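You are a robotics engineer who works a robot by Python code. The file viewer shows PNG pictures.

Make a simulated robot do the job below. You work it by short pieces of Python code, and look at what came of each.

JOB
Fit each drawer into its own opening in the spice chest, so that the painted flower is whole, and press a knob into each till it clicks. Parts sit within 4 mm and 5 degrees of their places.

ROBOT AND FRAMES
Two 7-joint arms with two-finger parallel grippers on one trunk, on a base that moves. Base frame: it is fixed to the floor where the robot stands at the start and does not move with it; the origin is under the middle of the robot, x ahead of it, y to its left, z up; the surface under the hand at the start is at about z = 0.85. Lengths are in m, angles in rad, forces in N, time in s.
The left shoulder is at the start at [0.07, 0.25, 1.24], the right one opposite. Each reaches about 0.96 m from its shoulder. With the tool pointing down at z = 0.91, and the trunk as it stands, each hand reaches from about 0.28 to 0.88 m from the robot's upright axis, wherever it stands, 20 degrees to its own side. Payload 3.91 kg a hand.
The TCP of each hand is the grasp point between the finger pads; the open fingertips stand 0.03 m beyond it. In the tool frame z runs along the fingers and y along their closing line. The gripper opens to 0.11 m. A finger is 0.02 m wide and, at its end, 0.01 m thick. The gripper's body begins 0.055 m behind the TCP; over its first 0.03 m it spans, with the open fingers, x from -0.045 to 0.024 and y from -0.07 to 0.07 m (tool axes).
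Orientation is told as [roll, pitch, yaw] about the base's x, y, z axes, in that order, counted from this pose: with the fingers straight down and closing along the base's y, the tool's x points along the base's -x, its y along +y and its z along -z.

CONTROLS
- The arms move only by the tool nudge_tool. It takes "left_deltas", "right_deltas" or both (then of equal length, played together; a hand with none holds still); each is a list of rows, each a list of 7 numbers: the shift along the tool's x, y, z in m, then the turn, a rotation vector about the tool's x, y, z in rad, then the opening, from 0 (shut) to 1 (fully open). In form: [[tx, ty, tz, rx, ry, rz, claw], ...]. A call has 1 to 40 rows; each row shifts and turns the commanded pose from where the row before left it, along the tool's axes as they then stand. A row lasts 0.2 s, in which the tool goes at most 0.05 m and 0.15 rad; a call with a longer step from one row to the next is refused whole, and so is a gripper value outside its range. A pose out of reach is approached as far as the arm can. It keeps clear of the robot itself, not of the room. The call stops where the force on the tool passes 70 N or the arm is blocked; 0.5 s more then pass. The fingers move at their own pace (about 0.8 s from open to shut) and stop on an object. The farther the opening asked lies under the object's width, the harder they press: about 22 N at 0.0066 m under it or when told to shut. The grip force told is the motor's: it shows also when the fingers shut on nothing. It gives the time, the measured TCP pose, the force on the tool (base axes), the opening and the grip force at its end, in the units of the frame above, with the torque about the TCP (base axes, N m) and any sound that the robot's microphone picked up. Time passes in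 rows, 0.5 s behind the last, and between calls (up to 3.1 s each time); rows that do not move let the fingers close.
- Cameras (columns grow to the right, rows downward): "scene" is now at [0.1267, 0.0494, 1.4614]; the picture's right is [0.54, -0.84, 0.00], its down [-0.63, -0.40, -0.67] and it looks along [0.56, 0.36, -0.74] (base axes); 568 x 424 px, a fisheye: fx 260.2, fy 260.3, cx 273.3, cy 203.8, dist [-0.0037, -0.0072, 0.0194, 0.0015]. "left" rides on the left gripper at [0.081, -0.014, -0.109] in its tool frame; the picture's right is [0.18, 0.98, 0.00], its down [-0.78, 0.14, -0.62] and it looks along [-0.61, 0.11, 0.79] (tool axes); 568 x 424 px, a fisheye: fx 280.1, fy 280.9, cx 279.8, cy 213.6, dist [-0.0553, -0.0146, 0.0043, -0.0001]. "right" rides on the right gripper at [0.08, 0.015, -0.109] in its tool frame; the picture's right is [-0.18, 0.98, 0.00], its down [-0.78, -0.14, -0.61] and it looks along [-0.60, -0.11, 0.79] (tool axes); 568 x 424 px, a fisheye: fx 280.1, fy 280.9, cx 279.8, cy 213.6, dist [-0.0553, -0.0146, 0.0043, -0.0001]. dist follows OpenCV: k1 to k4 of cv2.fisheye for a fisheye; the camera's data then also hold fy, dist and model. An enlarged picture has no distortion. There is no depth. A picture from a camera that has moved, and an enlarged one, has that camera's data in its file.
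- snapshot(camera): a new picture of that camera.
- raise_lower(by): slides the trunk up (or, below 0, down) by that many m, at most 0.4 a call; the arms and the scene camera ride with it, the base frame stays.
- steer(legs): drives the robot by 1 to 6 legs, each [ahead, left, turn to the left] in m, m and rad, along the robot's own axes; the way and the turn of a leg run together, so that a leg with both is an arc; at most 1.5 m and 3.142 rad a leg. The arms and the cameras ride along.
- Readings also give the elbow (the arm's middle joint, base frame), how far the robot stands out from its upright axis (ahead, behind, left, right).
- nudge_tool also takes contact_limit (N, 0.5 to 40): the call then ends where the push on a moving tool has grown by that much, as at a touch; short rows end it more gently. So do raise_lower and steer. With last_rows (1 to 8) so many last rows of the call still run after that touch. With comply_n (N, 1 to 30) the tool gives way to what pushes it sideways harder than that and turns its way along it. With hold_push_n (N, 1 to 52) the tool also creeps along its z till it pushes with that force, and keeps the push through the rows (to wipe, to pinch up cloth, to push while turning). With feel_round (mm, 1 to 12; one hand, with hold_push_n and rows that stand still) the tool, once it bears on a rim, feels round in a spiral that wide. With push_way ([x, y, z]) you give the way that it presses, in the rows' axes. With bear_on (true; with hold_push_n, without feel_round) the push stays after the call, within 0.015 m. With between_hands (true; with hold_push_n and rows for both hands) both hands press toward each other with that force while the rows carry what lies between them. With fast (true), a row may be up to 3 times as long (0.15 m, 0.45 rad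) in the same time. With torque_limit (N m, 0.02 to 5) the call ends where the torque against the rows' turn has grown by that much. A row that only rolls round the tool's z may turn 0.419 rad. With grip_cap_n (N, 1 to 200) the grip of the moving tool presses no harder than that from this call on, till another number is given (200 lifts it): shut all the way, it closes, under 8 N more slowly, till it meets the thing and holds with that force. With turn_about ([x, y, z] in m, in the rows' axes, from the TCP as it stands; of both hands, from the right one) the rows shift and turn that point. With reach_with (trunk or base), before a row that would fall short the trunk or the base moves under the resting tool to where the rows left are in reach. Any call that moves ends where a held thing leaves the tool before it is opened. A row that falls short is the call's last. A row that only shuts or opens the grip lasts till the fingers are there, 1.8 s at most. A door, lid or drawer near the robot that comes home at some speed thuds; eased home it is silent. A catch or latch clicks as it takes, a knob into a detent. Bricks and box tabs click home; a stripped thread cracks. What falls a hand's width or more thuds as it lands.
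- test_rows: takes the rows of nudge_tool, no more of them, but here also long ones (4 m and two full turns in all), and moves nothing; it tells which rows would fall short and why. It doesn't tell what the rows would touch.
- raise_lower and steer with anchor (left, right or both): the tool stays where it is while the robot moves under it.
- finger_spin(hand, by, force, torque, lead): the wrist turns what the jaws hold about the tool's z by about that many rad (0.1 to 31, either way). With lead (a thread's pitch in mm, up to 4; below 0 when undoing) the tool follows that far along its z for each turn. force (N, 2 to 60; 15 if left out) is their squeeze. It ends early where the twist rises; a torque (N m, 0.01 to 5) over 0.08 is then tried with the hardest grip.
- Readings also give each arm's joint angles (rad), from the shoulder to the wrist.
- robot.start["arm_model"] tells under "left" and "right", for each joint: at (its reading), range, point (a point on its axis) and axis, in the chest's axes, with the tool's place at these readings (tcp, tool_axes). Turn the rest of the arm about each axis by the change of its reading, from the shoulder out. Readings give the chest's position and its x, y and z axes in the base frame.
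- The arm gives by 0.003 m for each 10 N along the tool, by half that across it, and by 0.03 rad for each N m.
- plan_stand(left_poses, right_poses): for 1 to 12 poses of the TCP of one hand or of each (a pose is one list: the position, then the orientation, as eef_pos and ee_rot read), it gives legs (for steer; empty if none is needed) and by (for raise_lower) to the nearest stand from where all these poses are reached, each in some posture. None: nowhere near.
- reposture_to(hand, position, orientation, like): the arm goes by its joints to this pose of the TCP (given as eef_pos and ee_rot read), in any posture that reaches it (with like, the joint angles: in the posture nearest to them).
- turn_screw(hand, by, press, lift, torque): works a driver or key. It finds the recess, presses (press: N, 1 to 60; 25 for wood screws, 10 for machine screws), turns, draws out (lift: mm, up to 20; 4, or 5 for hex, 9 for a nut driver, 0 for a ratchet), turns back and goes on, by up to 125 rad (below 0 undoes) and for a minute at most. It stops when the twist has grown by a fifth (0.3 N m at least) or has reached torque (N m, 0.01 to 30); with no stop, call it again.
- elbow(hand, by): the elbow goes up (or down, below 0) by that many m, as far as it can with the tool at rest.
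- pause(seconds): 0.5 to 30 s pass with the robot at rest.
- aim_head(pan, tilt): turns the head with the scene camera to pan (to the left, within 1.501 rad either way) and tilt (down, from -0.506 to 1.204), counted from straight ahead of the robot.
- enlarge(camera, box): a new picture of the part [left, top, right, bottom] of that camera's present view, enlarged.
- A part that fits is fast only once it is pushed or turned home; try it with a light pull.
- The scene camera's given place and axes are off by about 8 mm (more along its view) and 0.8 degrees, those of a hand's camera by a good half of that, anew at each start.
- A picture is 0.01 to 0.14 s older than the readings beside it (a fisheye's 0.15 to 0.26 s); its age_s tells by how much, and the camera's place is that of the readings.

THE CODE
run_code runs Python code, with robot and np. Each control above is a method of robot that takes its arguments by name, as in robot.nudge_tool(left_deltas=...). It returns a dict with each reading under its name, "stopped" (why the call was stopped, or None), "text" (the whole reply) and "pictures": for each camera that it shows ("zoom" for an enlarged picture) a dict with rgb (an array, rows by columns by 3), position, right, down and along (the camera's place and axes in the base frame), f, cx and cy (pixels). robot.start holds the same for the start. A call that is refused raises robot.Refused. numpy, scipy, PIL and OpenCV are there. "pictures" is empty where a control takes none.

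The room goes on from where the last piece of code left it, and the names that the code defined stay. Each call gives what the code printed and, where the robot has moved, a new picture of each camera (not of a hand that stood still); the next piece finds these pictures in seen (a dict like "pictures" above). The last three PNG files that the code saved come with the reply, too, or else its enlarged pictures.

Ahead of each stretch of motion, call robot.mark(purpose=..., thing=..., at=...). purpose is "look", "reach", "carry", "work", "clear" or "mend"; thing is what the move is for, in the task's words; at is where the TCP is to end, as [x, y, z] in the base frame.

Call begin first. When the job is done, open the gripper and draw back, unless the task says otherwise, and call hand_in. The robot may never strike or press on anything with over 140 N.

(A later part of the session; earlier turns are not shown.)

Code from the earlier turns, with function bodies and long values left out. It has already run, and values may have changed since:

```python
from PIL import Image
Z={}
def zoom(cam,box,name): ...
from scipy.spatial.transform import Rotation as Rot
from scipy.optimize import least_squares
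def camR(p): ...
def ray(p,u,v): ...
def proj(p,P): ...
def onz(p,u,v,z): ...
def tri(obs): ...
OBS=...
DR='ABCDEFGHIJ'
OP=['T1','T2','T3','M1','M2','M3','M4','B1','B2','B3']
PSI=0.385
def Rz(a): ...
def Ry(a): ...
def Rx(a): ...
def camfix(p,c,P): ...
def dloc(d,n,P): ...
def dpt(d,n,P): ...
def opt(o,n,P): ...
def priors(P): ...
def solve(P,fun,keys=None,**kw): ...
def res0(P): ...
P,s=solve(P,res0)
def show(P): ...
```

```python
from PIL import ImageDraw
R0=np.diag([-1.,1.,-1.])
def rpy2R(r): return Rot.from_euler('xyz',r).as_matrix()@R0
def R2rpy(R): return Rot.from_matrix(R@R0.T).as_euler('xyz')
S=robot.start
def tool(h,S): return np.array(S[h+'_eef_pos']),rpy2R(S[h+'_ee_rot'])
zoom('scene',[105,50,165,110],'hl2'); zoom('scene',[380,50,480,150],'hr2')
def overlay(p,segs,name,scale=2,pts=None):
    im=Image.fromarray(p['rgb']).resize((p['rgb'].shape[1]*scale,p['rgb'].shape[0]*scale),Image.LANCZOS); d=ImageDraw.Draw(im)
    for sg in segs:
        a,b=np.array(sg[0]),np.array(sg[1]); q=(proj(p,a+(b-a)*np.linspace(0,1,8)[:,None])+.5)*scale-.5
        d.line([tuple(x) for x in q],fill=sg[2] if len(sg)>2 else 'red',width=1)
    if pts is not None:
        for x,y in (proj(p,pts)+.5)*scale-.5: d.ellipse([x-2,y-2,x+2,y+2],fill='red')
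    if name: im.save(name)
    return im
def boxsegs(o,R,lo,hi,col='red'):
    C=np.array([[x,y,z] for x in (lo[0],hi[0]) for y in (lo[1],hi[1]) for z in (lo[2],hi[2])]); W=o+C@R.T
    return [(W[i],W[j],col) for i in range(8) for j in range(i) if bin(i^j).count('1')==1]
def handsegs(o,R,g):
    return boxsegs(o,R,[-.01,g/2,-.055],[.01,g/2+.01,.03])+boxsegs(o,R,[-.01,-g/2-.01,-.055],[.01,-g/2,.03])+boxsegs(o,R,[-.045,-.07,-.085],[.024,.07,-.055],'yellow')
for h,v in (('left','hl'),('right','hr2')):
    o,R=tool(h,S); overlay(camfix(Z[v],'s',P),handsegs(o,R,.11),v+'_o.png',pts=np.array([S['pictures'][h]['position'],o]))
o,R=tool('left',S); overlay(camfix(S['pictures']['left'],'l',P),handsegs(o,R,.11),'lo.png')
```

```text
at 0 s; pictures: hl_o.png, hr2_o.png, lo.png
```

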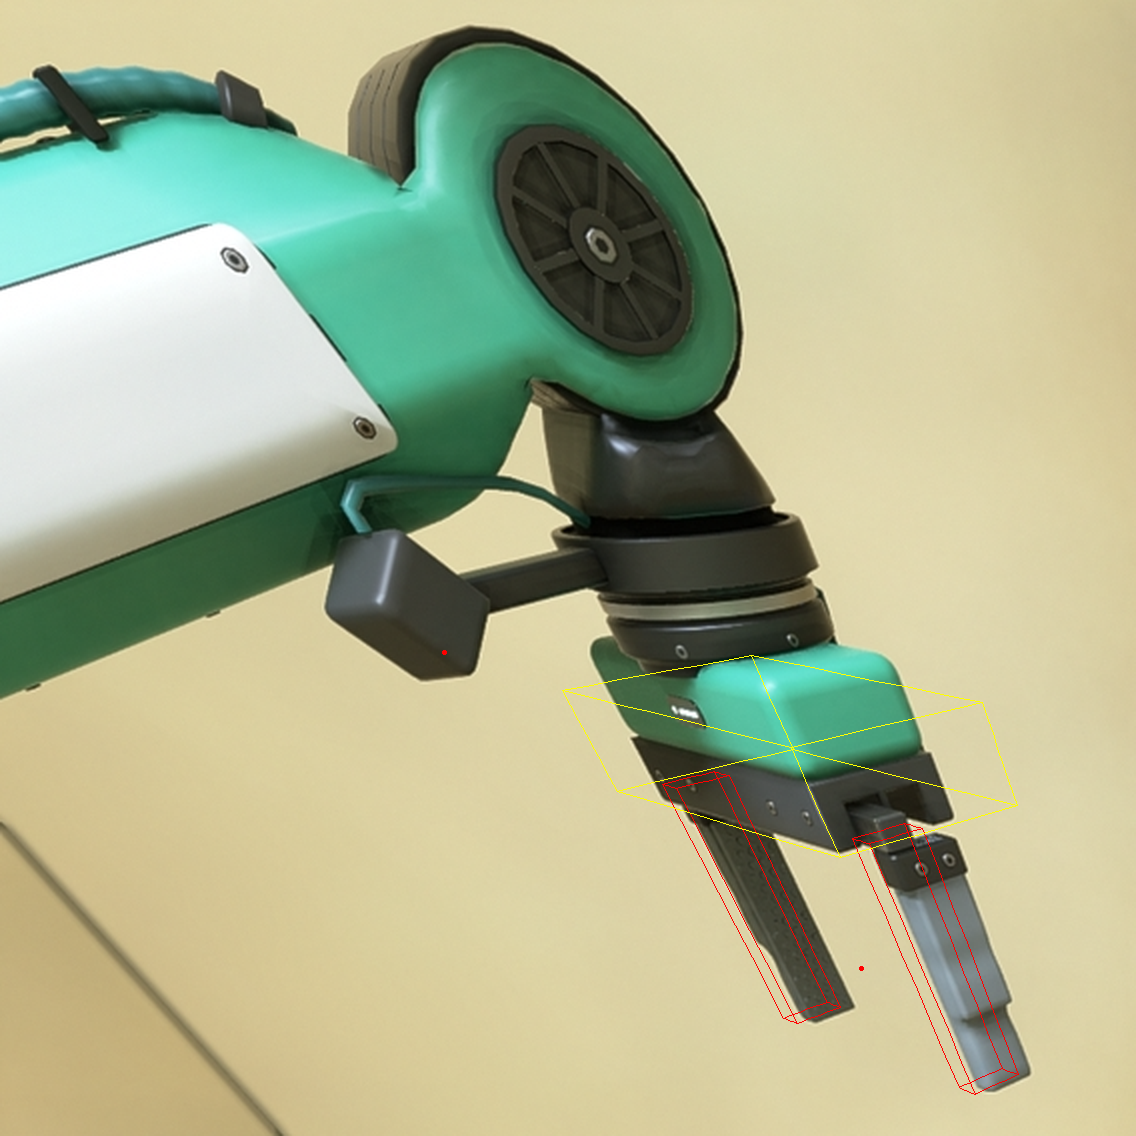

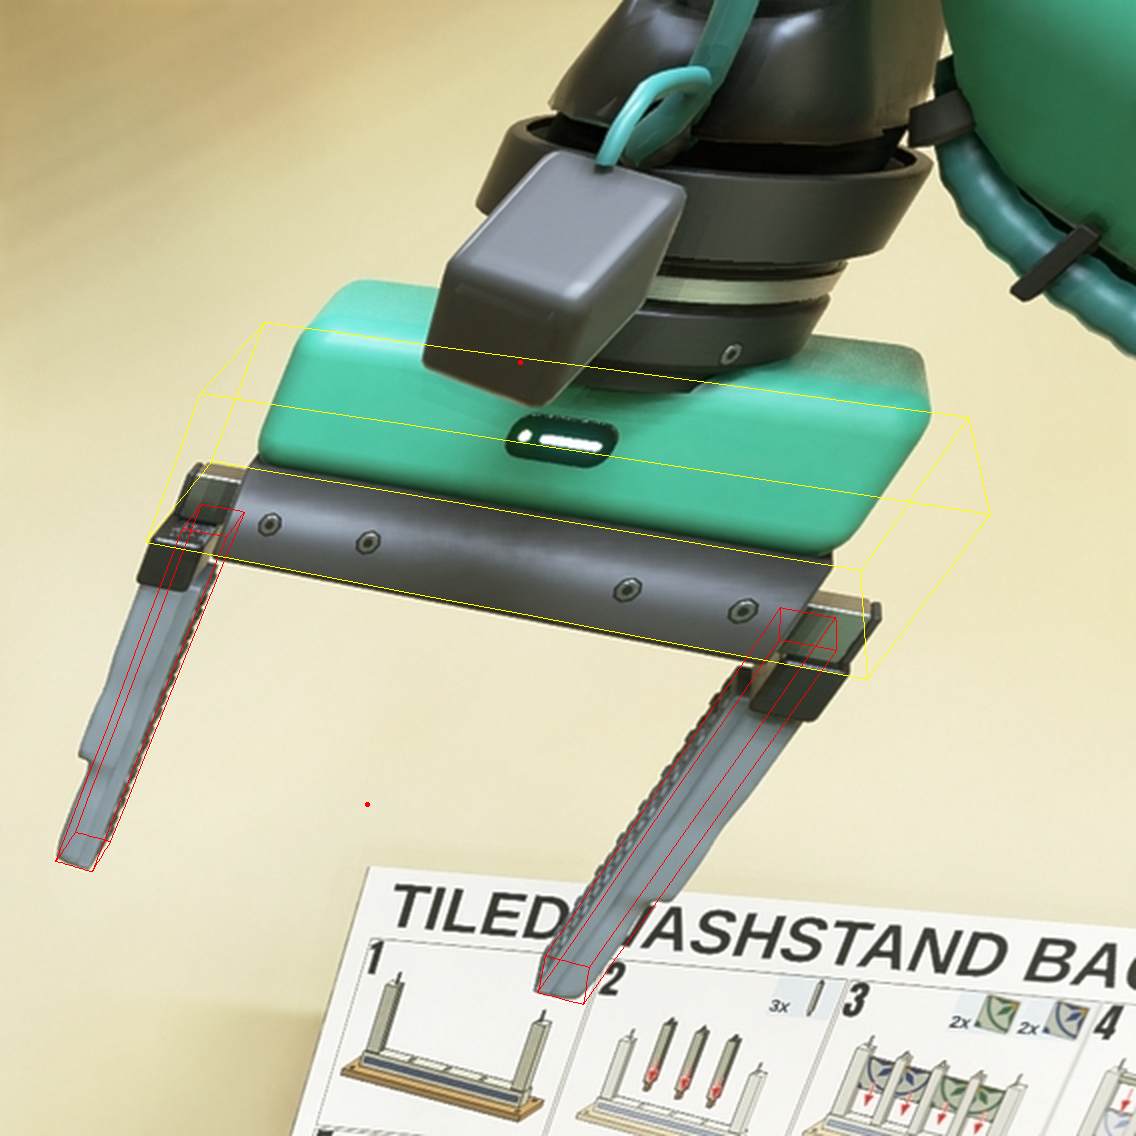

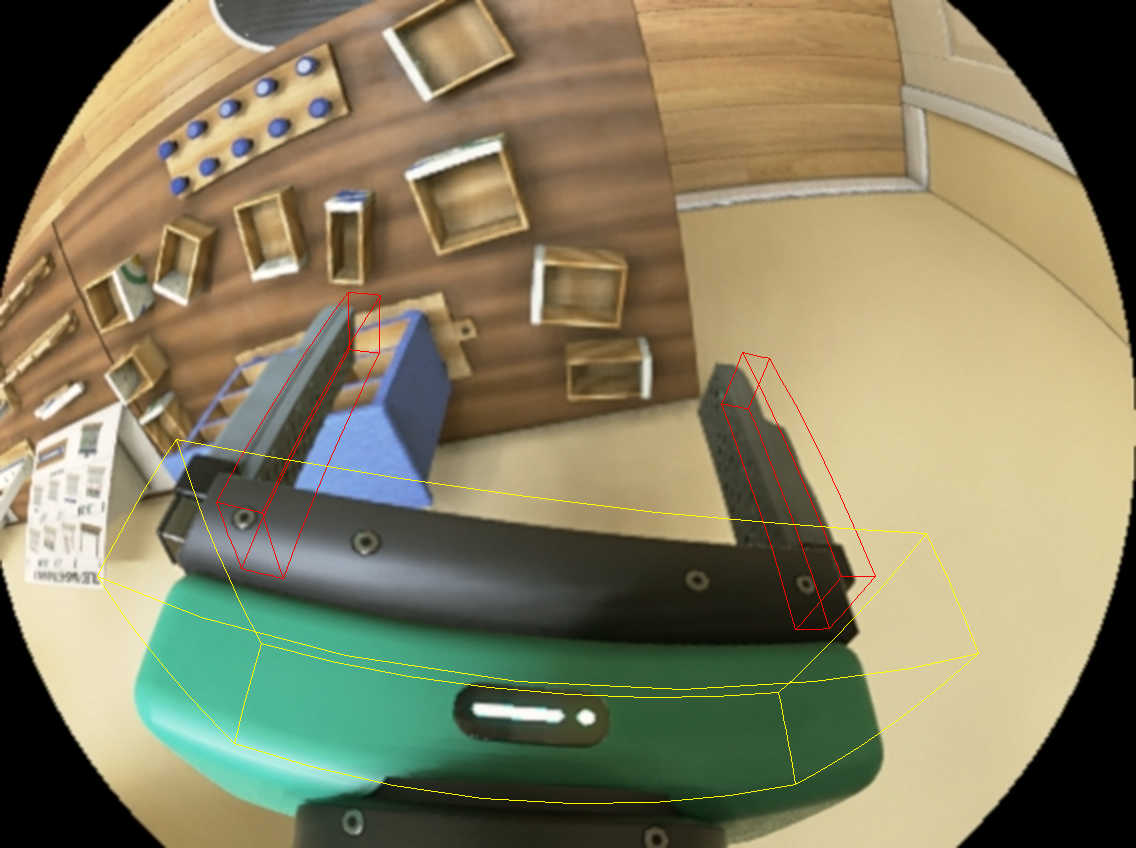

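```python
zoom('left',[100,140,220,260],'lf1'); zoom('left',[325,170,445,290],'lf2'); zoom('right',[100,160,220,280],'rf1'); zoom('right',[350,125,470,245],'rf2')
im=Image.new('RGB',(1136,1136))
for i,v in enumerate(['lf1','lf2','rf1','rf2']): im.paste(Image.fromarray(Z[v]['rgb']),(568*(i%2),568*(i//2)))
im.save('fing.png')
```

```text
at 0 s; pictures: fing.png
```

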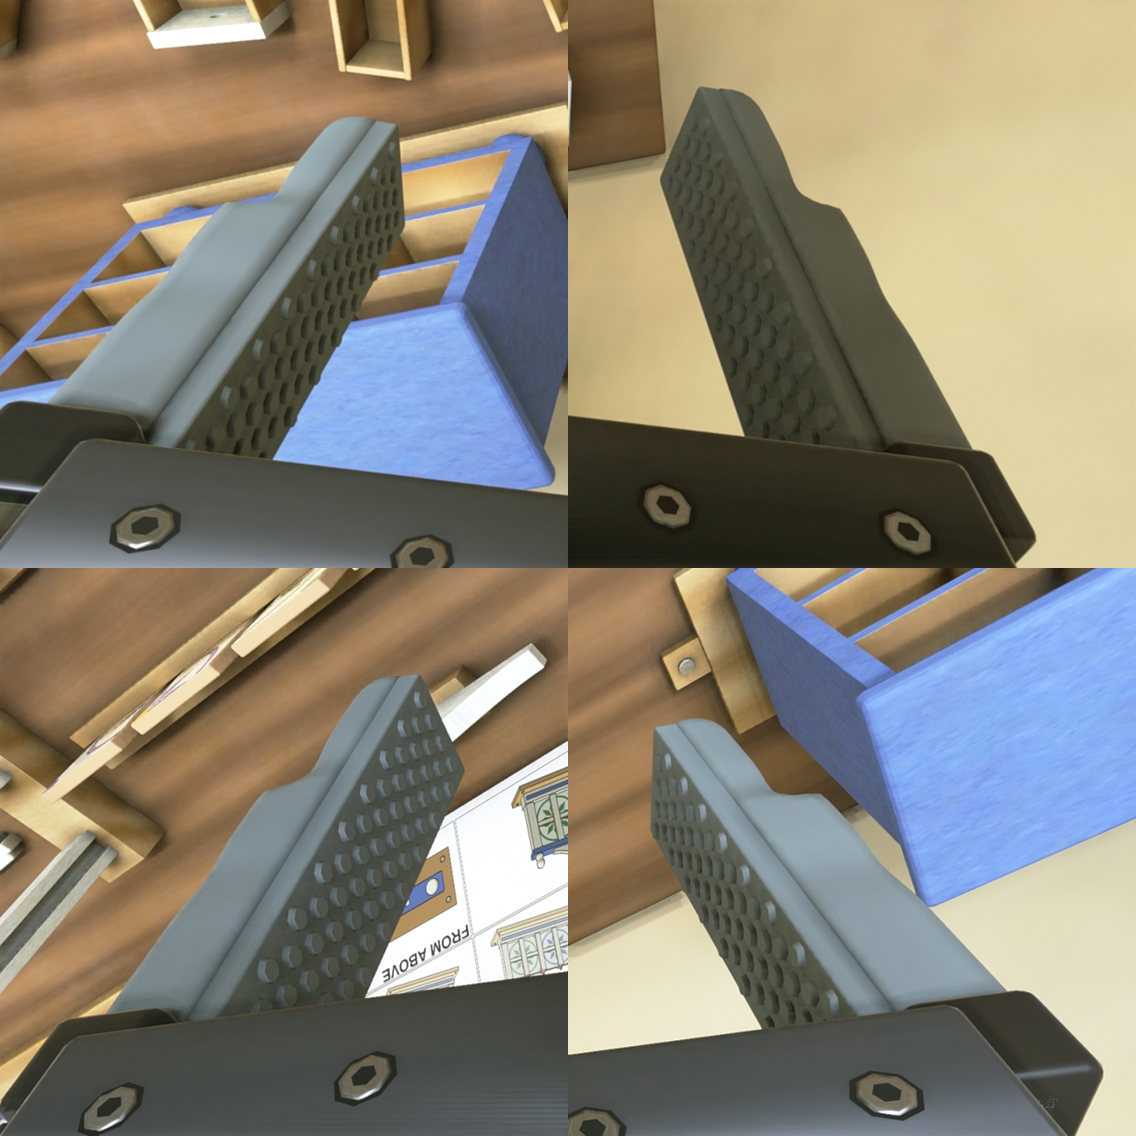

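```python
from scipy.ndimage import map_coordinates, gaussian_filter
HP={'lf1':('left',{'n-':(398,124),'f-':(403,227),'o-':(145,528),'i-':(422,557)}),
'lf2':('left',{'n+':(131,87),'f+':(92,180),'i+':(99,507),'o+':(340,532)}),
'rf1':('right',{'n-':(418,106),'f-':(465,202),'o-':(111,540),'i-':(365,510)}),
'rf2':('right',{'n+':(86,159),'f+':(83,266),'o+':(318,527),'i+':(28,562)}),
'hr2':('right',{'o+':(134.3,261.8),'i+':(183.8,270.8),'i-':(313.3,294.8),'o-':(370.8,304.8)}),
'hl':('left',{'o+':(329.3,387.8),'i+':(345.3,391.8),'i-':(385.3,403.8),'o-':(403.3,409.3)})}
CAM={v:('s' if v[0] in 'she' else v[0]) for v in Z}
P.update(sx=.023,sz=-.063,so=.043,si=.024,fw=.009,fy=.0555,fz=.03)
def hloc(n,P):
    s=1 if n[1]=='+' else -1
    return {'n':[P['fw'],s*P['fy'],P['fz']],'f':[-P['fw'],s*P['fy'],P['fz']],'o':[P['sx'],s*P['so'],P['sz']],'i':[P['sx'],s*P['si'],P['sz']]}[n[0]]
def reshand(P):
    r=[]
    for v,(h,pts) in HP.items():
        o,R=tool(h,S); p=camfix(Z[v],CAM[v],P)
        r+=list(((proj(p,o+np.array([hloc(n,P) for n in pts])@R.T)-np.array(list(pts.values())))/(2.5 if v[0]!='h' else 2.0)).ravel())
    return r+[(P['fz']-.03)/.001,(P['fy']-.0555)/.0005,(P['fw']-.009)/.001]
P,s=solve(P,lambda Q:np.r_[res0(Q),reshand(Q)])
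print(np.sqrt(np.mean(s.fun**2)),np.abs(s.fun).max()); print(np.array(reshand(P)).round(1)); show(P); print({k:round(P[k],4) for k in ['sx','sz','so','si','fw','fy','fz']})
```

```text
0.6114111689822957 2.7306512822545606
[-0.2  0.   0.6 -0.1  0.2 -0.5 -0.3  0.1  0.4 -0.1 -0.   0.2  0.4 -0.2 -0.4  0.4  0.3  0.1 -0.2  0.6  0.2  0.6 -0.1  0.1  0.3 -0.   0.1 -1.   0.4 -0.4 -0.8
  0.   0.1  0.1 -0.1  0.1  0.  -0.1  0.   0.2  0.4 -0.1  0.1  0.1  0.2 -0.2 -0.1 -0.4 -0.  -0.6  0.6]
{'zt': 0.8483, 't': 0.0083, 'L': 0.0893, 'dw': 0.0006, 'dh': 0.0023, 'cx': 0.6131, 'cy': 0.3489, 'cpsi': 0.4048}
s [-0.002   0.0023 -0.0049 -0.005  -0.0085 -0.0051]
l [ 0.007  -0.0051 -0.0052 -0.0095  0.0038  0.0007]
r [ 0.0017  0.0022  0.0041 -0.0015 -0.0037  0.0049]
A W 50.7 H 44.5 xy 0.5933 0.7207 uv [0.1282 0.3495] ang -99.0
B W 68.6 H 44.3 xy 0.5170 0.5807 uv [0.003  0.2509] ang 73.2
C W 90.6 H 53.4 xy 0.3877 0.4857 uv [-0.1533  0.2145] ang 2.8
D W 86.9 H 35.1 xy 0.3045 0.4268 uv [-0.253   0.1931] ang 103.2
E W 38.4 H 44.0 xy 0.4439 0.3828 uv [-0.1422  0.0977] ang -20.4
F W 62.9 H 35.4 xy 0.5332 0.2980 uv [-0.0935 -0.0153] ang 172.1
G W 58.4 H 43.4 xy 0.5645 0.1405 uv [-0.1268 -0.1724] ang 135.8
H W 75.1 H 53.9 xy 0.5584 0.0622 uv [-0.1632 -0.242 ] ang -95.4
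I W 58.4 H 52.8 xy 0.7167 -0.0110 uv [-0.0465 -0.3717] ang 96.4
J W 74.8 H 34.7 xy 0.7651 0.0386 uv [ 0.0175 -0.3451] ang 8.6
T1 W 64.1 H 38.8 yc 0.0880 zb 1.0039
T2 W 88.5 H 38.8 yc 0.0061 zb 1.0039
T3 W 76.3 H 38.8 yc -0.0819 zb 1.0039
M1 W 51.9 H 47.7 yc 0.0941 zb 0.9507
M2 W 70.6 H 47.7 yc 0.0272 zb 0.9507
M3 W 40.6 H 47.7 yc -0.0337 zb 0.9507
M4 W 60.3 H 47.7 yc -0.0899 zb 0.9507
B1 W 91.9 H 56.8 yc 0.0741 zb 0.8888
B2 W 60.6 H 56.8 yc -0.0077 zb 0.8888
B3 W 76.4 H 56.8 yc -0.0818 zb 0.8888
{'sx': 0.0226, 'sz': -0.0623, 'so': 0.0458, 'si': 0.0252, 'fw': 0.0096, 'fy': 0.0552, 'fz': 0.03}
at 0 s; pictures: none, as the robot has not moved
```

```python
P.update(wt=.0035,cW=.130,czb=.880,czt=1.052,cD=.095,ctop=1.083,hsx=0.)
def T(o,R): return (np.array(o,float),np.array(R,float))
def chestT(P): return np.array([P['cx'],P['cy'],0]),Rz(P['cpsi'])
def p6(P,k): return np.array([P[k+str(i)] for i in range(6)])
def dpose(d,st,P,V=None):
    if st=='table': return np.array([P[d+'x'],P[d+'y'],P['zt']]),Rz(P[d+'a'])
    if st[0]=='hand':
        o,R=V['tools'][st[1]][:2]; e=p6(P,st[2]); return o+R@e[:3],R@Rot.from_rotvec(e[3:]).as_matrix()
    if st[0]=='chest':
        o,R=chestT(P); k=HOME[d]; return o+R@np.array([P[d+'cx'],(P[k+'l']+P[k+'r'])/2+P[d+'cy'],P['z'+k[0]+'B']+P[d+'cz']]),R
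HOME=dict(A='M1',B='M2',C='B1',D='T2',E='M3',F='T1',G='M4',H='B3',I='B2',J='T3')
def dedges(d,P,front_only=False):
    W,H,t,L,wt=P[d+'W']/2,P[d+'H'],P['t'],P['L'],P['wt']; w=W-P['dw']; h=H-P['dh']; E=[]
    E+=[[[0,-W,H],[0,W,H]],[[0,-W,0],[0,W,0]],[[0,W,0],[0,W,H]],[[0,-W,0],[0,-W,H]]]
    if front_only: return np.array(E)
    E+=[[[t,-W,H],[t,W,H]]]
    for s in (1,-1):
        E+=[[[0,s*W,H],[t,s*W,H]],[[t,s*W,0],[t,s*W,H]],[[t,s*w,h],[L,s*w,h]],[[t,s*(w-wt),h],[L-wt,s*(w-wt),h]],[[L,s*w,0],[L,s*w,h]]]
    return np.array(E)
def dboxes(d,P):
    W,H,t,L,wt=P[d+'W']/2,P[d+'H'],P['t'],P['L'],P['wt']; w=W-P['dw']; h=H-P['dh']
    return [([0,-W,0],[t,W,H]),([t,w-wt,0],[L,w,h]),([t,-w,0],[L,-w+wt,h]),([L-wt,-w,0],[L,w,h-.001]),([t,-w,0],[L,w,.003])]
def cedges(P):
    E=[]
    for k in OP:
        l,r,b,t=P[k+'l'],P[k+'r'],P['z'+k[0]+'B'],P['z'+k[0]+'T']
        E+=[[[0,l,b],[0,r,b]],[[0,l,t],[0,r,t]],[[0,l,b],[0,l,t]],[[0,r,b],[0,r,t]]]
    E+=[[[0,s*P['cW'],P['czb']],[0,s*P['cW'],P['zTT']]] for s in (1,-1)]
    return np.array(E)
def cboxes(P): return [([0,-P['cW'],P['czb']],[P['cD'],P['cW'],1.075]),([-.009,-.139,1.066],[P['cD']+.003,.139,1.083])]
def hboxes(g):
    return [([-.011,g/2-.001,-.055],[.011,g/2+.011,.031]),([-.011,-g/2-.011,-.055],[.011,-g/2+.001,.031]),([-.011,g/2,-.055],[.011,g/2+.019,.009]),([-.011,-g/2-.019,-.055],[.011,-g/2,.009]),([-.025,-.072,-.1],[.025,.072,-.053])]
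def hits(o,X,boxes,eps=.0004):
    D=X-o; hid=np.zeros(len(X),bool)
    for (bo,bR),lo,hi in boxes:
        lo=np.array(lo)+eps;hi=np.array(hi)-eps; oo=(o-bo)@bR; dd=D@bR
        with np.errstate(all='ignore'):
            t1=(lo-oo)/dd;t2=(hi-oo)/dd
        tn=np.minimum(t1,t2).max(1);tf=np.maximum(t1,t2).min(1)
        hid|=(tn<tf)&(tn<1)&(tf>0)
    return hid
def vboxes(V,P):
    B=[(chestT(P),lo,hi) for lo,hi in cboxes(P)]
    for d,st in V['st'].items():
        if st: Tt=dpose(d,st,P,V); B+=[(Tt,lo,hi) for lo,hi in dboxes(d,P)]
    for h,(o,R,g) in V['tools'].items(): B+=[((o,R),lo,hi) for lo,hi in hboxes(g)]
    return B
def oedges(n,V,P):
    if n=='chest': o,R=chestT(P); return o+cedges(P)@R.T
    st=V['st'][n]; o,R=dpose(n,st,P,V); return o+dedges(n,P,st[0]=='chest')@R.T
def vcam(V,P):
    q=camfix(V['pic'],V['cam'],P)
    k=V.get('pk')
    if k and k+'0' in P:
        e=p6(P,k); q['position']=q['position']+e[:3]; q['right'],q['down'],q['along']=(Rot.from_rotvec(e[3:]).as_matrix()@camR(q)).T
    return q
def findedges(V,P,rng=3.,step=8,objs=None,minc=10):
    p=vcam(V,P); im=V['pic']['rgb'].astype(float); hh,ww=im.shape[:2]; B=vboxes(V,P); out={}
    for n in objs or V.get('objs') or ['chest']+[d for d,s in V['st'].items() if s]:
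        E=oedges(n,V,P); I=[];F=[]
        ok=(((E-p['position'])@p['along'])>.02).all(1)
        a=proj(p,E[:,0]);b=proj(p,E[:,1]);ln=np.linalg.norm(a-b,axis=1)
        for i in range(len(E)):
            if not ok[i]: continue
            if n=='chest' and i<40 and V.get('skip') and OP[i//4] in V['skip']: continue
            m=int(min(ln[i]/step,14))
            if m>=1: I+=[i]*m;F+=list(.1+.8*(np.arange(m)+.5)/m)
        if not I: continue
        I=np.array(I);F=np.array(F);X=E[I,0]+(E[I,1]-E[I,0])*F[:,None]
        u=proj(p,X);t=proj(p,X+(E[I,1]-E[I,0])*1e-3)-u;t/=np.linalg.norm(t,axis=1)[:,None];nn=np.c_[-t[:,1],t[:,0]]
        ok=(u[:,0]>8)&(u[:,0]<ww-9)&(u[:,1]>8)&(u[:,1]<hh-9)&~hits(p['position'],X,B)
        if V.get('mask'): ok&=V['mask'](u)
        if not ok.any(): continue
        I,F,u,t,nn=I[ok],F[ok],u[ok],t[ok],nn[ok]
        ss=np.arange(-rng-1.5,rng+1.51,.25); aa=np.arange(-2,2.1,1)
        G=u[:,None,None]+ss[None,:,None,None]*nn[:,None,None]+aa[None,None,:,None]*t[:,None,None]
        prof=np.stack([map_coordinates(im[...,c],[G[...,1],G[...,0]],order=1,mode='nearest').mean(2) for c in range(3)],-1)
        g=np.linalg.norm(prof[:,6:]-prof[:,:-6],axis=2); g=gaussian_filter(g,(0,1.5)); s2=ss[3:-3]
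        sc=g*np.exp(-.5*(s2/(1.5*rng))**2); pk=np.zeros_like(g,bool); pk[:,1:-1]=(g[:,1:-1]>g[:,:-2])&(g[:,1:-1]>=g[:,2:])
        j=np.argmax(sc*pk,1); r=np.arange(len(j)); good=pk[r,j]&(g[r,j]>minc); j=np.clip(j,1,len(s2)-2)
        den=g[r,j-1]-2*g[r,j]+g[r,j+1]; off=s2[j]+.25*.5*(g[r,j-1]-g[r,j+1])/np.where(den==0,-1,den)
        if good.sum()>2: out[n]=dict(I=I[good],F=F[good],u=(u+off[:,None]*nn)[good],n=nn[good],w=np.minimum(1,g[r,j]/40)[good])
    V['m']=out
def resview(V,P):
    p=vcam(V,P); r=[]
    for n,m in V['m'].items():
        E=oedges(n,V,P); X=E[m['I'],0]+(E[m['I'],1]-E[m['I'],0])*m['F'][:,None]
        r.append(((proj(p,X)-m['u'])*m['n']).sum(1)*m['w'])
    return np.concatenate(r) if r else np.zeros(0)
def rob(r,c=.7): return np.sign(r)*c*np.sqrt(np.log1p((r/c)**2))
def vshow(V,P,name=None,scale=2):
    p=vcam(V,P); B=vboxes(V,P); X=[]
    for n in ['chest']+[d for d,s in V['st'].items() if s]:
        for a,b in oedges(n,V,P): X.append(a+(b-a)*np.linspace(0,1,max(3,int(np.linalg.norm(b-a)/.002)))[:,None])
    X=np.concatenate(X); X=X[(X-p['position'])@p['along']>.02]; X=X[~hits(p['position'],X,B)]
    im=Image.fromarray(p['rgb']).resize((p['rgb'].shape[1]*scale,p['rgb'].shape[0]*scale),Image.LANCZOS); d=ImageDraw.Draw(im)
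    for x,y in (proj(p,X)+.5)*scale-.5: d.rectangle([x-.5,y-.5,x+.5,y+.5],fill='red')
    if name: im.save(name)
    return im
def tools(S): return {h:tool(h,S)+(S[h+'_finger_gap'],) for h in ('left','right')}
ST={d:'table' for d in DR}
V0={v:dict(pic=Z[v],cam=CAM[v],tools=tools(S),st=dict(ST)) for v in ['s1','s2','s3','s4','scL','scR','l2','l4','l5','l6','l7','lf1','r1','r2','r3','r4','r5','r6','rf2']}
V0['s2']['mask']=lambda u:u[:,1]<315+.72*u[:,0]
import time; t0=time.time()
fixed=['czb','czt','cD','ctop','hsx']
for it in range(2):
    for V in V0.values(): findedges(V,P,3)
    P,s=solve(P,lambda Q:np.r_[np.concatenate([rob(resview(V,Q)) for V in V0.values()])/1.5,res0(Q),reshand(Q)],keys=[k for k in P if k not in fixed],max_nfev=6)
    print(time.time()-t0,{v:round(float(np.median(np.abs(resview(V,P)))),2) for v,V in V0.items()})
show(P); print(P['wt'],P['cW'])
vshow(V0['scL'],P,'a.png');vshow(V0['s1'],P,'b.png');vshow(V0['r4'],P,'c.png')
```

```text
24.00517988204956 {'s1': 0.18, 's2': 0.15, 's3': 0.16, 's4': 0.16, 'scL': 0.15, 'scR': 0.14, 'l2': 0.28, 'l4': 0.19, 'l5': 0.19, 'l6': 0.24, 'l7': 0.15, 'lf1': 0.12, 'r1': 0.25, 'r2': 0.14, 'r3': 0.18, 'r4': 0.29, 'r5': 0.2, 'r6': 0.14, 'rf2': 0.18}
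46.68329215049744 {'s1': 0.18, 's2': 0.15, 's3': 0.15, 's4': 0.15, 'scL': 0.15, 'scR': 0.15, 'l2': 0.27, 'l4': 0.18, 'l5': 0.18, 'l6': 0.21, 'l7': 0.15, 'lf1': 0.13, 'r1': 0.25, 'r2': 0.14, 'r3': 0.19, 'r4': 0.29, 'r5': 0.2, 'r6': 0.15, 'rf2': 0.21}
{'zt': 0.8478, 't': 0.0088, 'L': 0.0896, 'dw': 0.0001, 'dh': 0.0024, 'cx': 0.6124, 'cy': 0.3488, 'cpsi': 0.4049}
s [-0.002   0.0019 -0.005  -0.0065 -0.0084 -0.0049]
l [ 0.007  -0.0049 -0.0052 -0.0082  0.0041  0.0015]
r [ 0.0019  0.0025  0.004   0.0001 -0.0044  0.0053]
A W 50.6 H 44.2 xy 0.5929 0.7209 uv [0.1287 0.3498] ang -99.1
B W 68.5 H 44.3 xy 0.5165 0.5803 uv [0.0031 0.2506] ang 73.1
C W 90.5 H 53.7 xy 0.3868 0.4856 uv [-0.1534  0.2146] ang 2.7
D W 86.5 H 35.9 xy 0.3039 0.4262 uv [-0.253   0.1927] ang 103.1
E W 38.5 H 44.6 xy 0.4428 0.3827 uv [-0.1425  0.098 ] ang -20.7
F W 62.5 H 35.7 xy 0.5328 0.2980 uv [-0.0932 -0.0153] ang 172.1
G W 58.5 H 44.5 xy 0.5640 0.1402 uv [-0.1266 -0.1726] ang 135.8
H W 74.6 H 53.5 xy 0.5584 0.0623 uv [-0.1625 -0.2421] ang -95.5
I W 58.4 H 53.3 xy 0.7163 -0.0115 uv [-0.0464 -0.3721] ang 96.4
J W 74.6 H 35.3 xy 0.7640 0.0381 uv [ 0.0169 -0.3453] ang 8.6
T1 W 64.3 H 38.4 yc 0.0880 zb 1.0036
T2 W 88.2 H 38.4 yc 0.0059 zb 1.0036
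T3 W 76.2 H 38.4 yc -0.0821 zb 1.0036
M1 W 52.2 H 47.7 yc 0.0940 zb 0.9503
M2 W 70.2 H 47.7 yc 0.0270 zb 0.9503
M3 W 40.2 H 47.7 yc -0.0340 zb 0.9503
M4 W 60.2 H 47.7 yc -0.0901 zb 0.9503
B1 W 92.3 H 56.7 yc 0.0740 zb 0.8882
B2 W 60.2 H 56.7 yc -0.0080 zb 0.8882
B3 W 76.2 H 56.7 yc -0.0821 zb 0.8882
0.003597463534325307 0.13102987262897306
at 0 s; pictures: a.png, b.png, c.png
```

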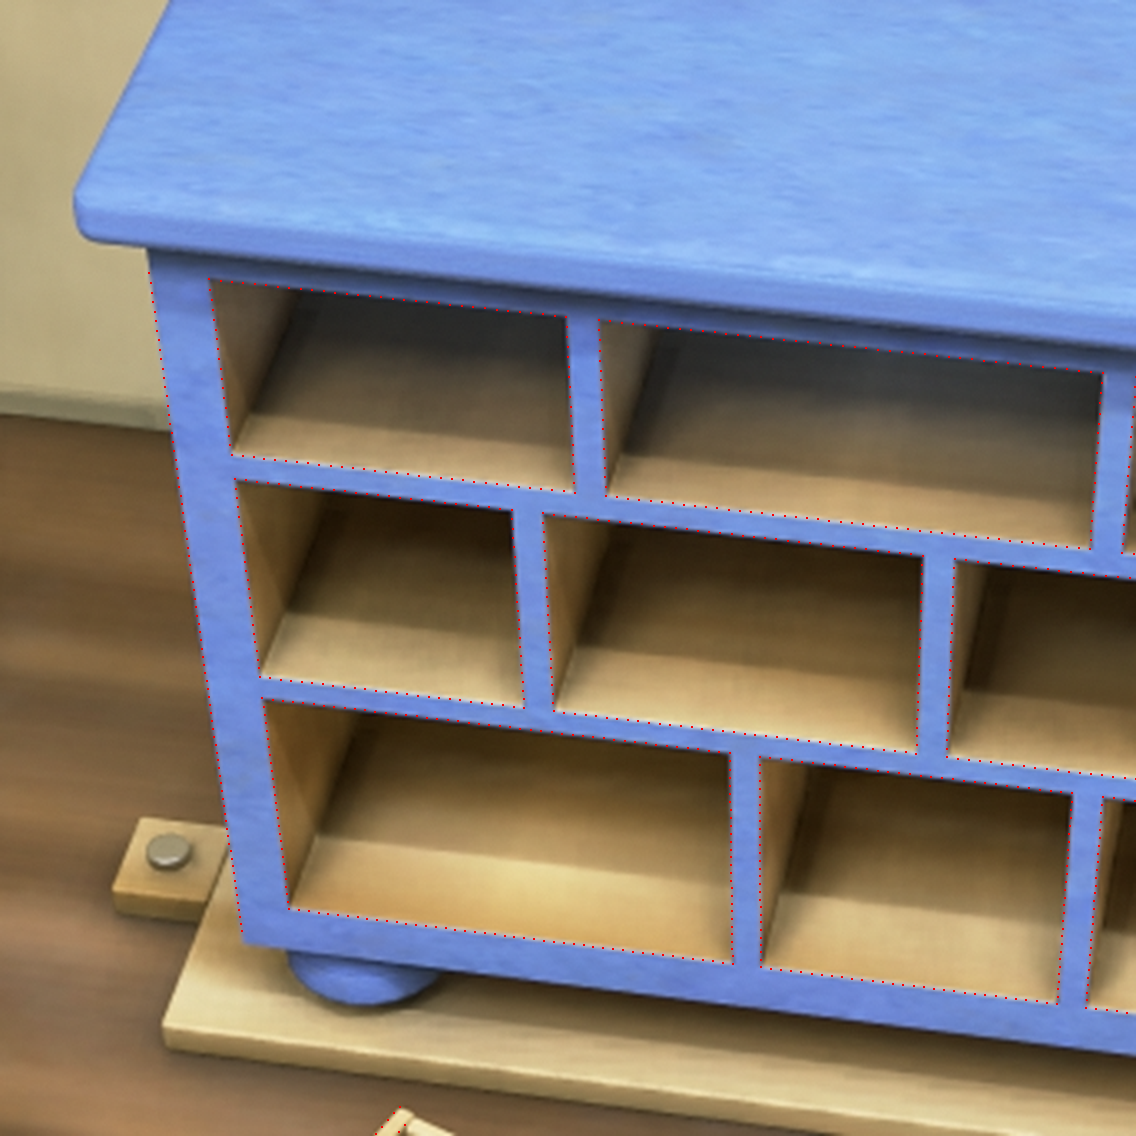

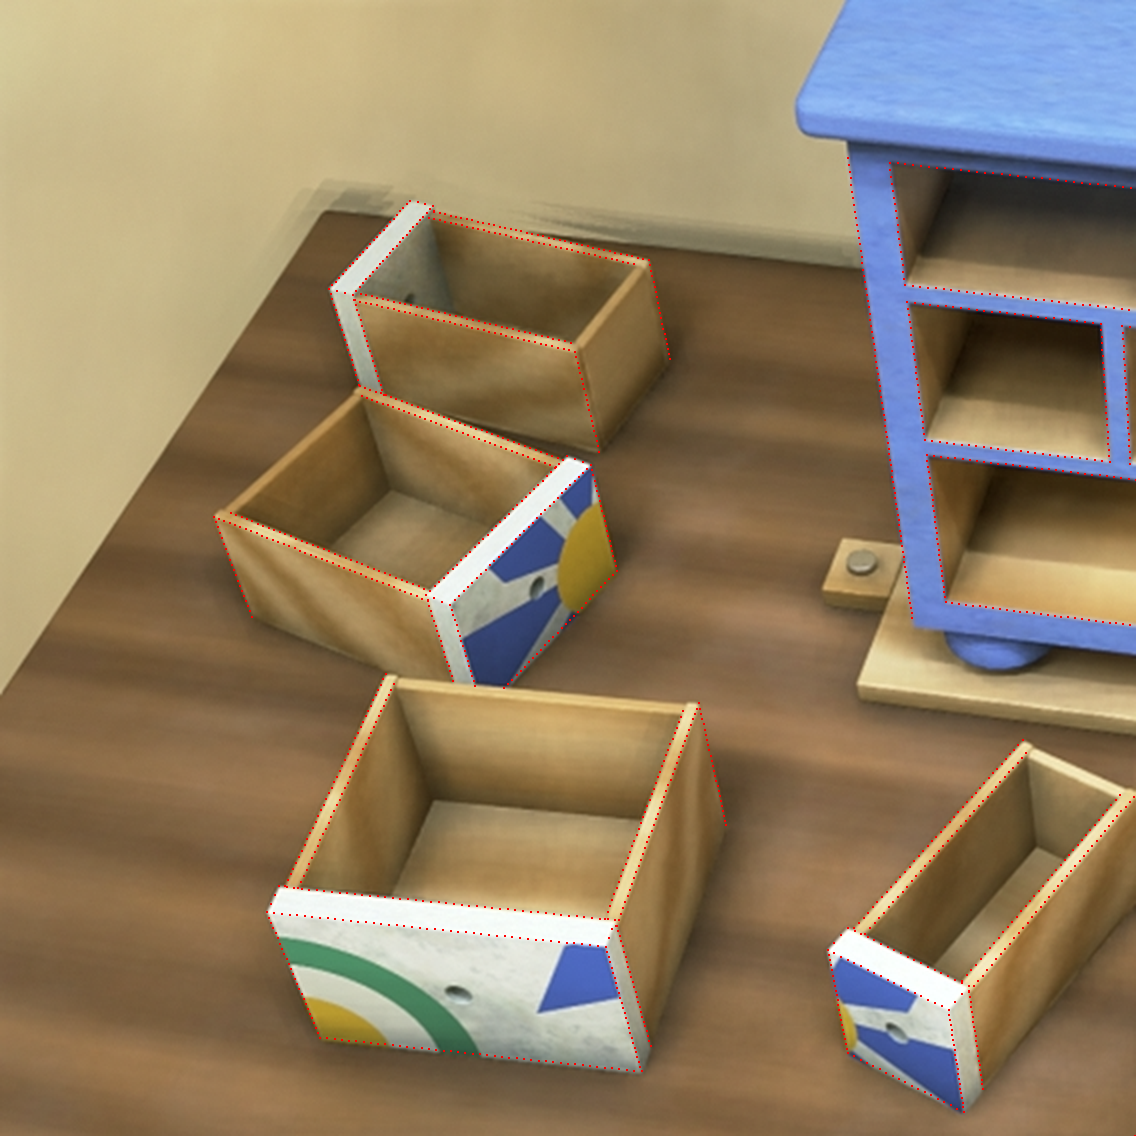

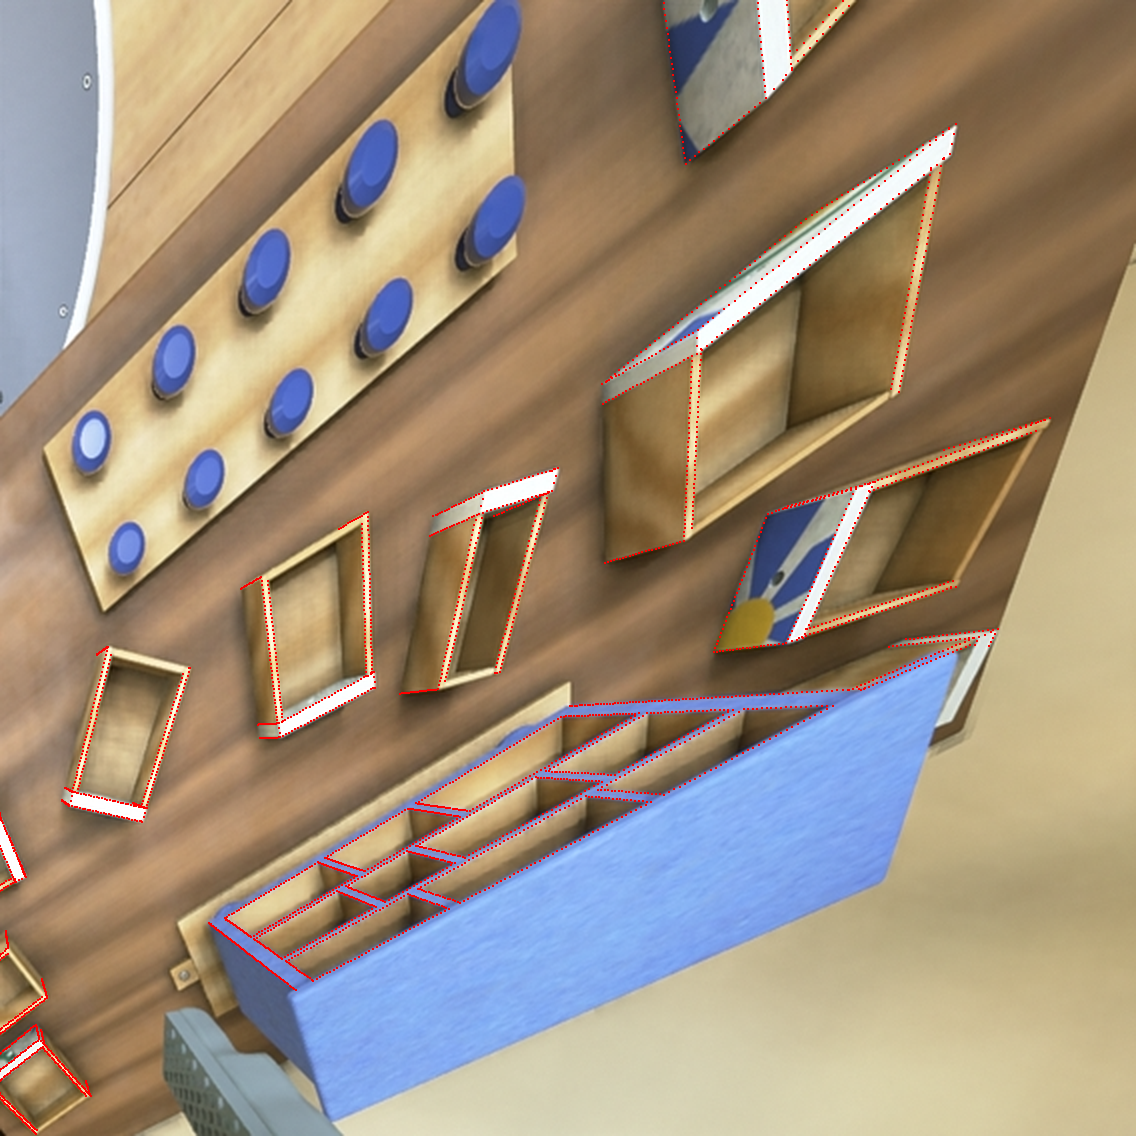

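```python
def C(v): return camfix(Z[v],CAM[v],P)
def uvz(X): o,R=chestT(P); return (np.array(X)-o)@R
def W_(q): o,R=chestT(P); return o+np.array(q)@R.T
def onu(p,u,v,uu):
    o,d=ray(p,u,v); o2=uvz(o); d2=d@chestT(P)[1]; return o2+d2*(uu-o2[0])/d2[0]
print('table corner',uvz(onz(C('s1'),162,105,P['zt'])), uvz(onz(C('lf2'),96,152,P['zt'])))
print('table front',uvz(onz(C('sall'),560,522,P['zt'])),uvz(onz(C('s5'),568,490,P['zt'])))
print('baseboard',uvz(onz(C('l1'),406,351,0)),uvz(onz(C('l1'),568,316,0)))
print('scuff',tri([(C('s1'),160,90),(C('lf2'),100,165)])[0], uvz(tri([(C('s1'),160,90),(C('lf2'),100,165)])[0]))
for o in [[(C('sc'),503,239),(C('rf2'),292,125)],[(C('sc'),507,138),(C('rf2'),362,338)],[(C('sc'),50,194),(C('lf1'),463,303)],[(C('sc'),95,100),(C('lf1'),555,484)]]:
    X,e=tri(o); print('top',uvz(X),e)
for o in [[(C('easel'),37,394),(C('r2'),88,363)],[(C('s4'),436,255),(C('r2'),88,363)]]:
    X,e=tri(o); print('easel',uvz(X),e)
o,d=ray(C('easel'),103,166); print([uvz(o+d*t) for t in (.7,.75,.8,.85)])
print('cab',onu(C('hr'),405,172,.22),onu(C('hr'),0,137,.22))
zoom('left',[0,190,110,300],'le'); zoom('scene',[150,0,400,110],'cab'); zoom('left',[330,40,480,130],'lb')
```

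```text
table corner [0.1987 0.4071 0.8478] [0.1993 0.4086 0.8478]
table front [-0.3431 -0.3878  0.8478] [-0.3379 -0.1472  0.8478]
baseboard [0.1922 0.5443 0.    ] [0.1999 0.9224 0.    ]
scuff [0.6391 0.8051 0.8563] [0.2043 0.4089 0.8563]
top [-0.0143 -0.1403  1.0645] [0.0005, 0.0005]
top [ 0.0979 -0.1401  1.064 ] [0.0005, 0.0005]
top [-0.0081  0.1401  1.0581] [0.001, 0.001]
top [0.1027 0.14   1.0605] [0.0001, 0.0001]
easel [-0.0076 -0.4353  0.8525] [0.001, 0.001]
easel [-0.0056 -0.4363  0.8481] [0.0003, 0.0003]
[array([ 0.0037, -0.3673,  1.18  ]), array([ 0.0446, -0.3876,  1.1597]), array([ 0.0856, -0.4079,  1.1395]), array([ 0.1265, -0.4282,  1.1192])]
cab [ 0.22   -0.5563  1.5717] [ 0.22   -0.0433  1.6134]
at 0 s; pictures: 035_zoom.png, 036_zoom.png, 037_zoom.png
```

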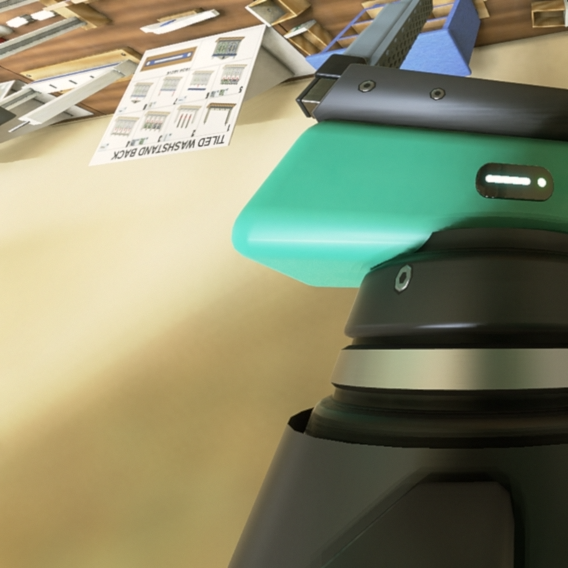

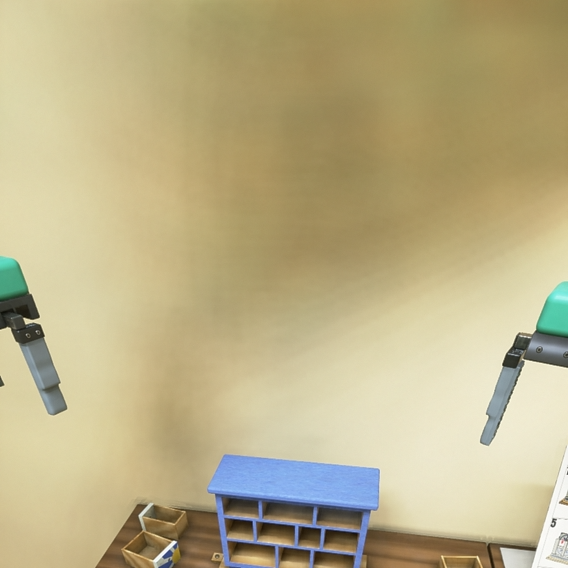

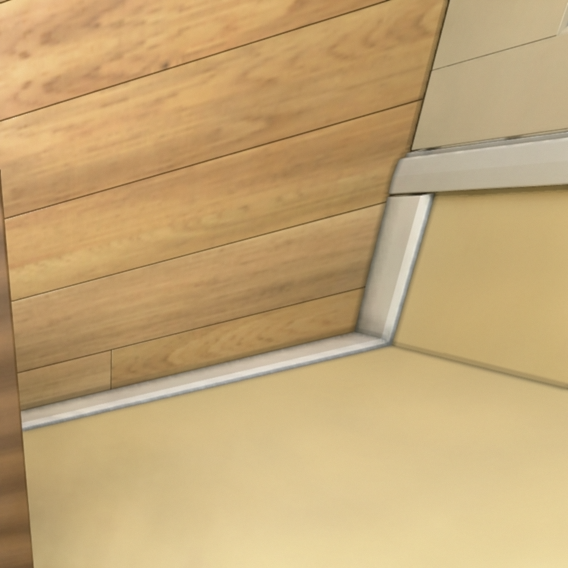

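```python
CAM.update(le='l',lb='l',cab='s')
for o in [[(C('easel'),103,166),(C('le'),227,145)],[(C('easel'),499,197),(C('le'),89,166)],[(C('easel'),376,438),(C('le'),148,50)]]:
    X,e=tri(o); print('easel',uvz(X),e)
def cboxes(P): return [([0,-P['cW'],P['czb']],[P['cD'],P['cW'],1.053]),([-.011,-.14,1.052],[.102,.14,1.063])]
for o in [[(C('s5'),490,254),(C('r3'),78,199),(C('l2'),316,197)],[(C('s5'),479,350),(C('r3'),48,109),(C('l2'),277,142)],[(C('s5'),87,188),(C('r4'),249,105),(C('l2'),481,147)],[(C('s5'),55,279),(C('l2'),451,82)]]:
    X,e=tri(o); print('knob',uvz(X),e)
for o in [[(C('s5'),529,249),(C('r3'),60,252),(C('l2'),327,215)],[(C('s5'),515,412),(C('r3'),8,117),(C('l2'),262,128)],[(C('s5'),13,326),(C('l2'),470,56)],[(C('s5'),67,177),(C('l2'),514,159)]]:
    X,e=tri(o); print('board',uvz(X),e)
AM=robot.start['arm_model']
def fk(h,q,base):
    m=AM[h]; R=np.eye(3); t=np.zeros(3); pts=[];ax=[]
    for i in range(7):
        a=np.array(m['axis'][i]);a=a/np.linalg.norm(a);p=np.array(m['point'][i]); pts.append(R@p+t);ax.append(R@a)
        Ri=Rot.from_rotvec(a*(q[i]-m['at'][i])).as_matrix(); t=t+R@(p-Ri@p); R=R@Ri
    o,B=base; tcp=o+B@(R@np.array(m['tcp'])+t); Rt=B@R@np.array(m['tool_axes']).T
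    return tcp,Rt,o+np.array(pts)@B.T,np.array(ax)@B.T
def baseof(S): return np.array(S['chest position']),np.array(S['chest axes']).T
for h in ('left','right'):
    a=fk(h,S[h+'_joint angles'],baseof(S)); print(a[0],R2rpy(a[1]))
def gR(yaw,a): return Rz(P['cpsi']+yaw)@Ry(-a)@R0
print(gR(0,.4)[:,2])
def rowsfrom(o,R,poses):
    rows=[]
    for p,Q,g in poses:
        rows.append([*map(float,R.T@(p-o)),*map(float,Rot.from_matrix(R.T@Q).as_rotvec()),float(np.clip(g/.11,0,1))]); o,R=p,Q
    return rows
o,R=tool('left',S)
r=robot.test_rows(left_deltas=rowsfrom(o,R,[(W_([-.15,.21,1.0]),gR(0,.44),.11),(W_([-.15,.21,.89]),gR(0,.44),.11),(W_([-.1,.07,.93]),gR(0,.44),.11),(W_([-.02,.07,.93]),gR(0,.8),.11)]))
print(r)
```

```text
easel [ 0.1417 -0.4358  1.1112] [0.0004, 0.0004]
easel [ 0.145  -0.8575  1.1108] [0.0006, 0.0006]
easel [-0.0042 -0.8614  0.8459] [0.0013, 0.0013]
knob [-0.2454 -0.1     0.88  ] [0.0005, 0.0001, 0.0005]
knob [-0.2949 -0.0999  0.8802] [0.0007, 0.0004, 0.0006]
knob [-0.2458  0.1     0.8819] [0.0012, 0.0019, 0.0009]
knob [-0.2955  0.1007  0.8828] [0.0006, 0.0006]
board [-0.2282 -0.1189  0.8599] [0.0009, 0.0004, 0.0009]
board [-0.3113 -0.1202  0.8604] [0.0005, 0.0004, 0.0004]
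board [-0.3118  0.1198  0.8603] [0.0004, 0.0004]
board [-0.2285  0.1195  0.8603] [0.0007, 0.0007]
[0.3687 0.5701 1.285 ] [ 0.0016 -0.0019 -0.0007]
[0.5732 0.0308 1.2803] [ 0.0012 -0.0015 -0.0001]
[ 0.3579  0.1534 -0.9211]
{'stopped': None, 'text': 'every row is in reach', 'every row is in reach': '', 'pictures': {}}
at 0 s; pictures: scene
```

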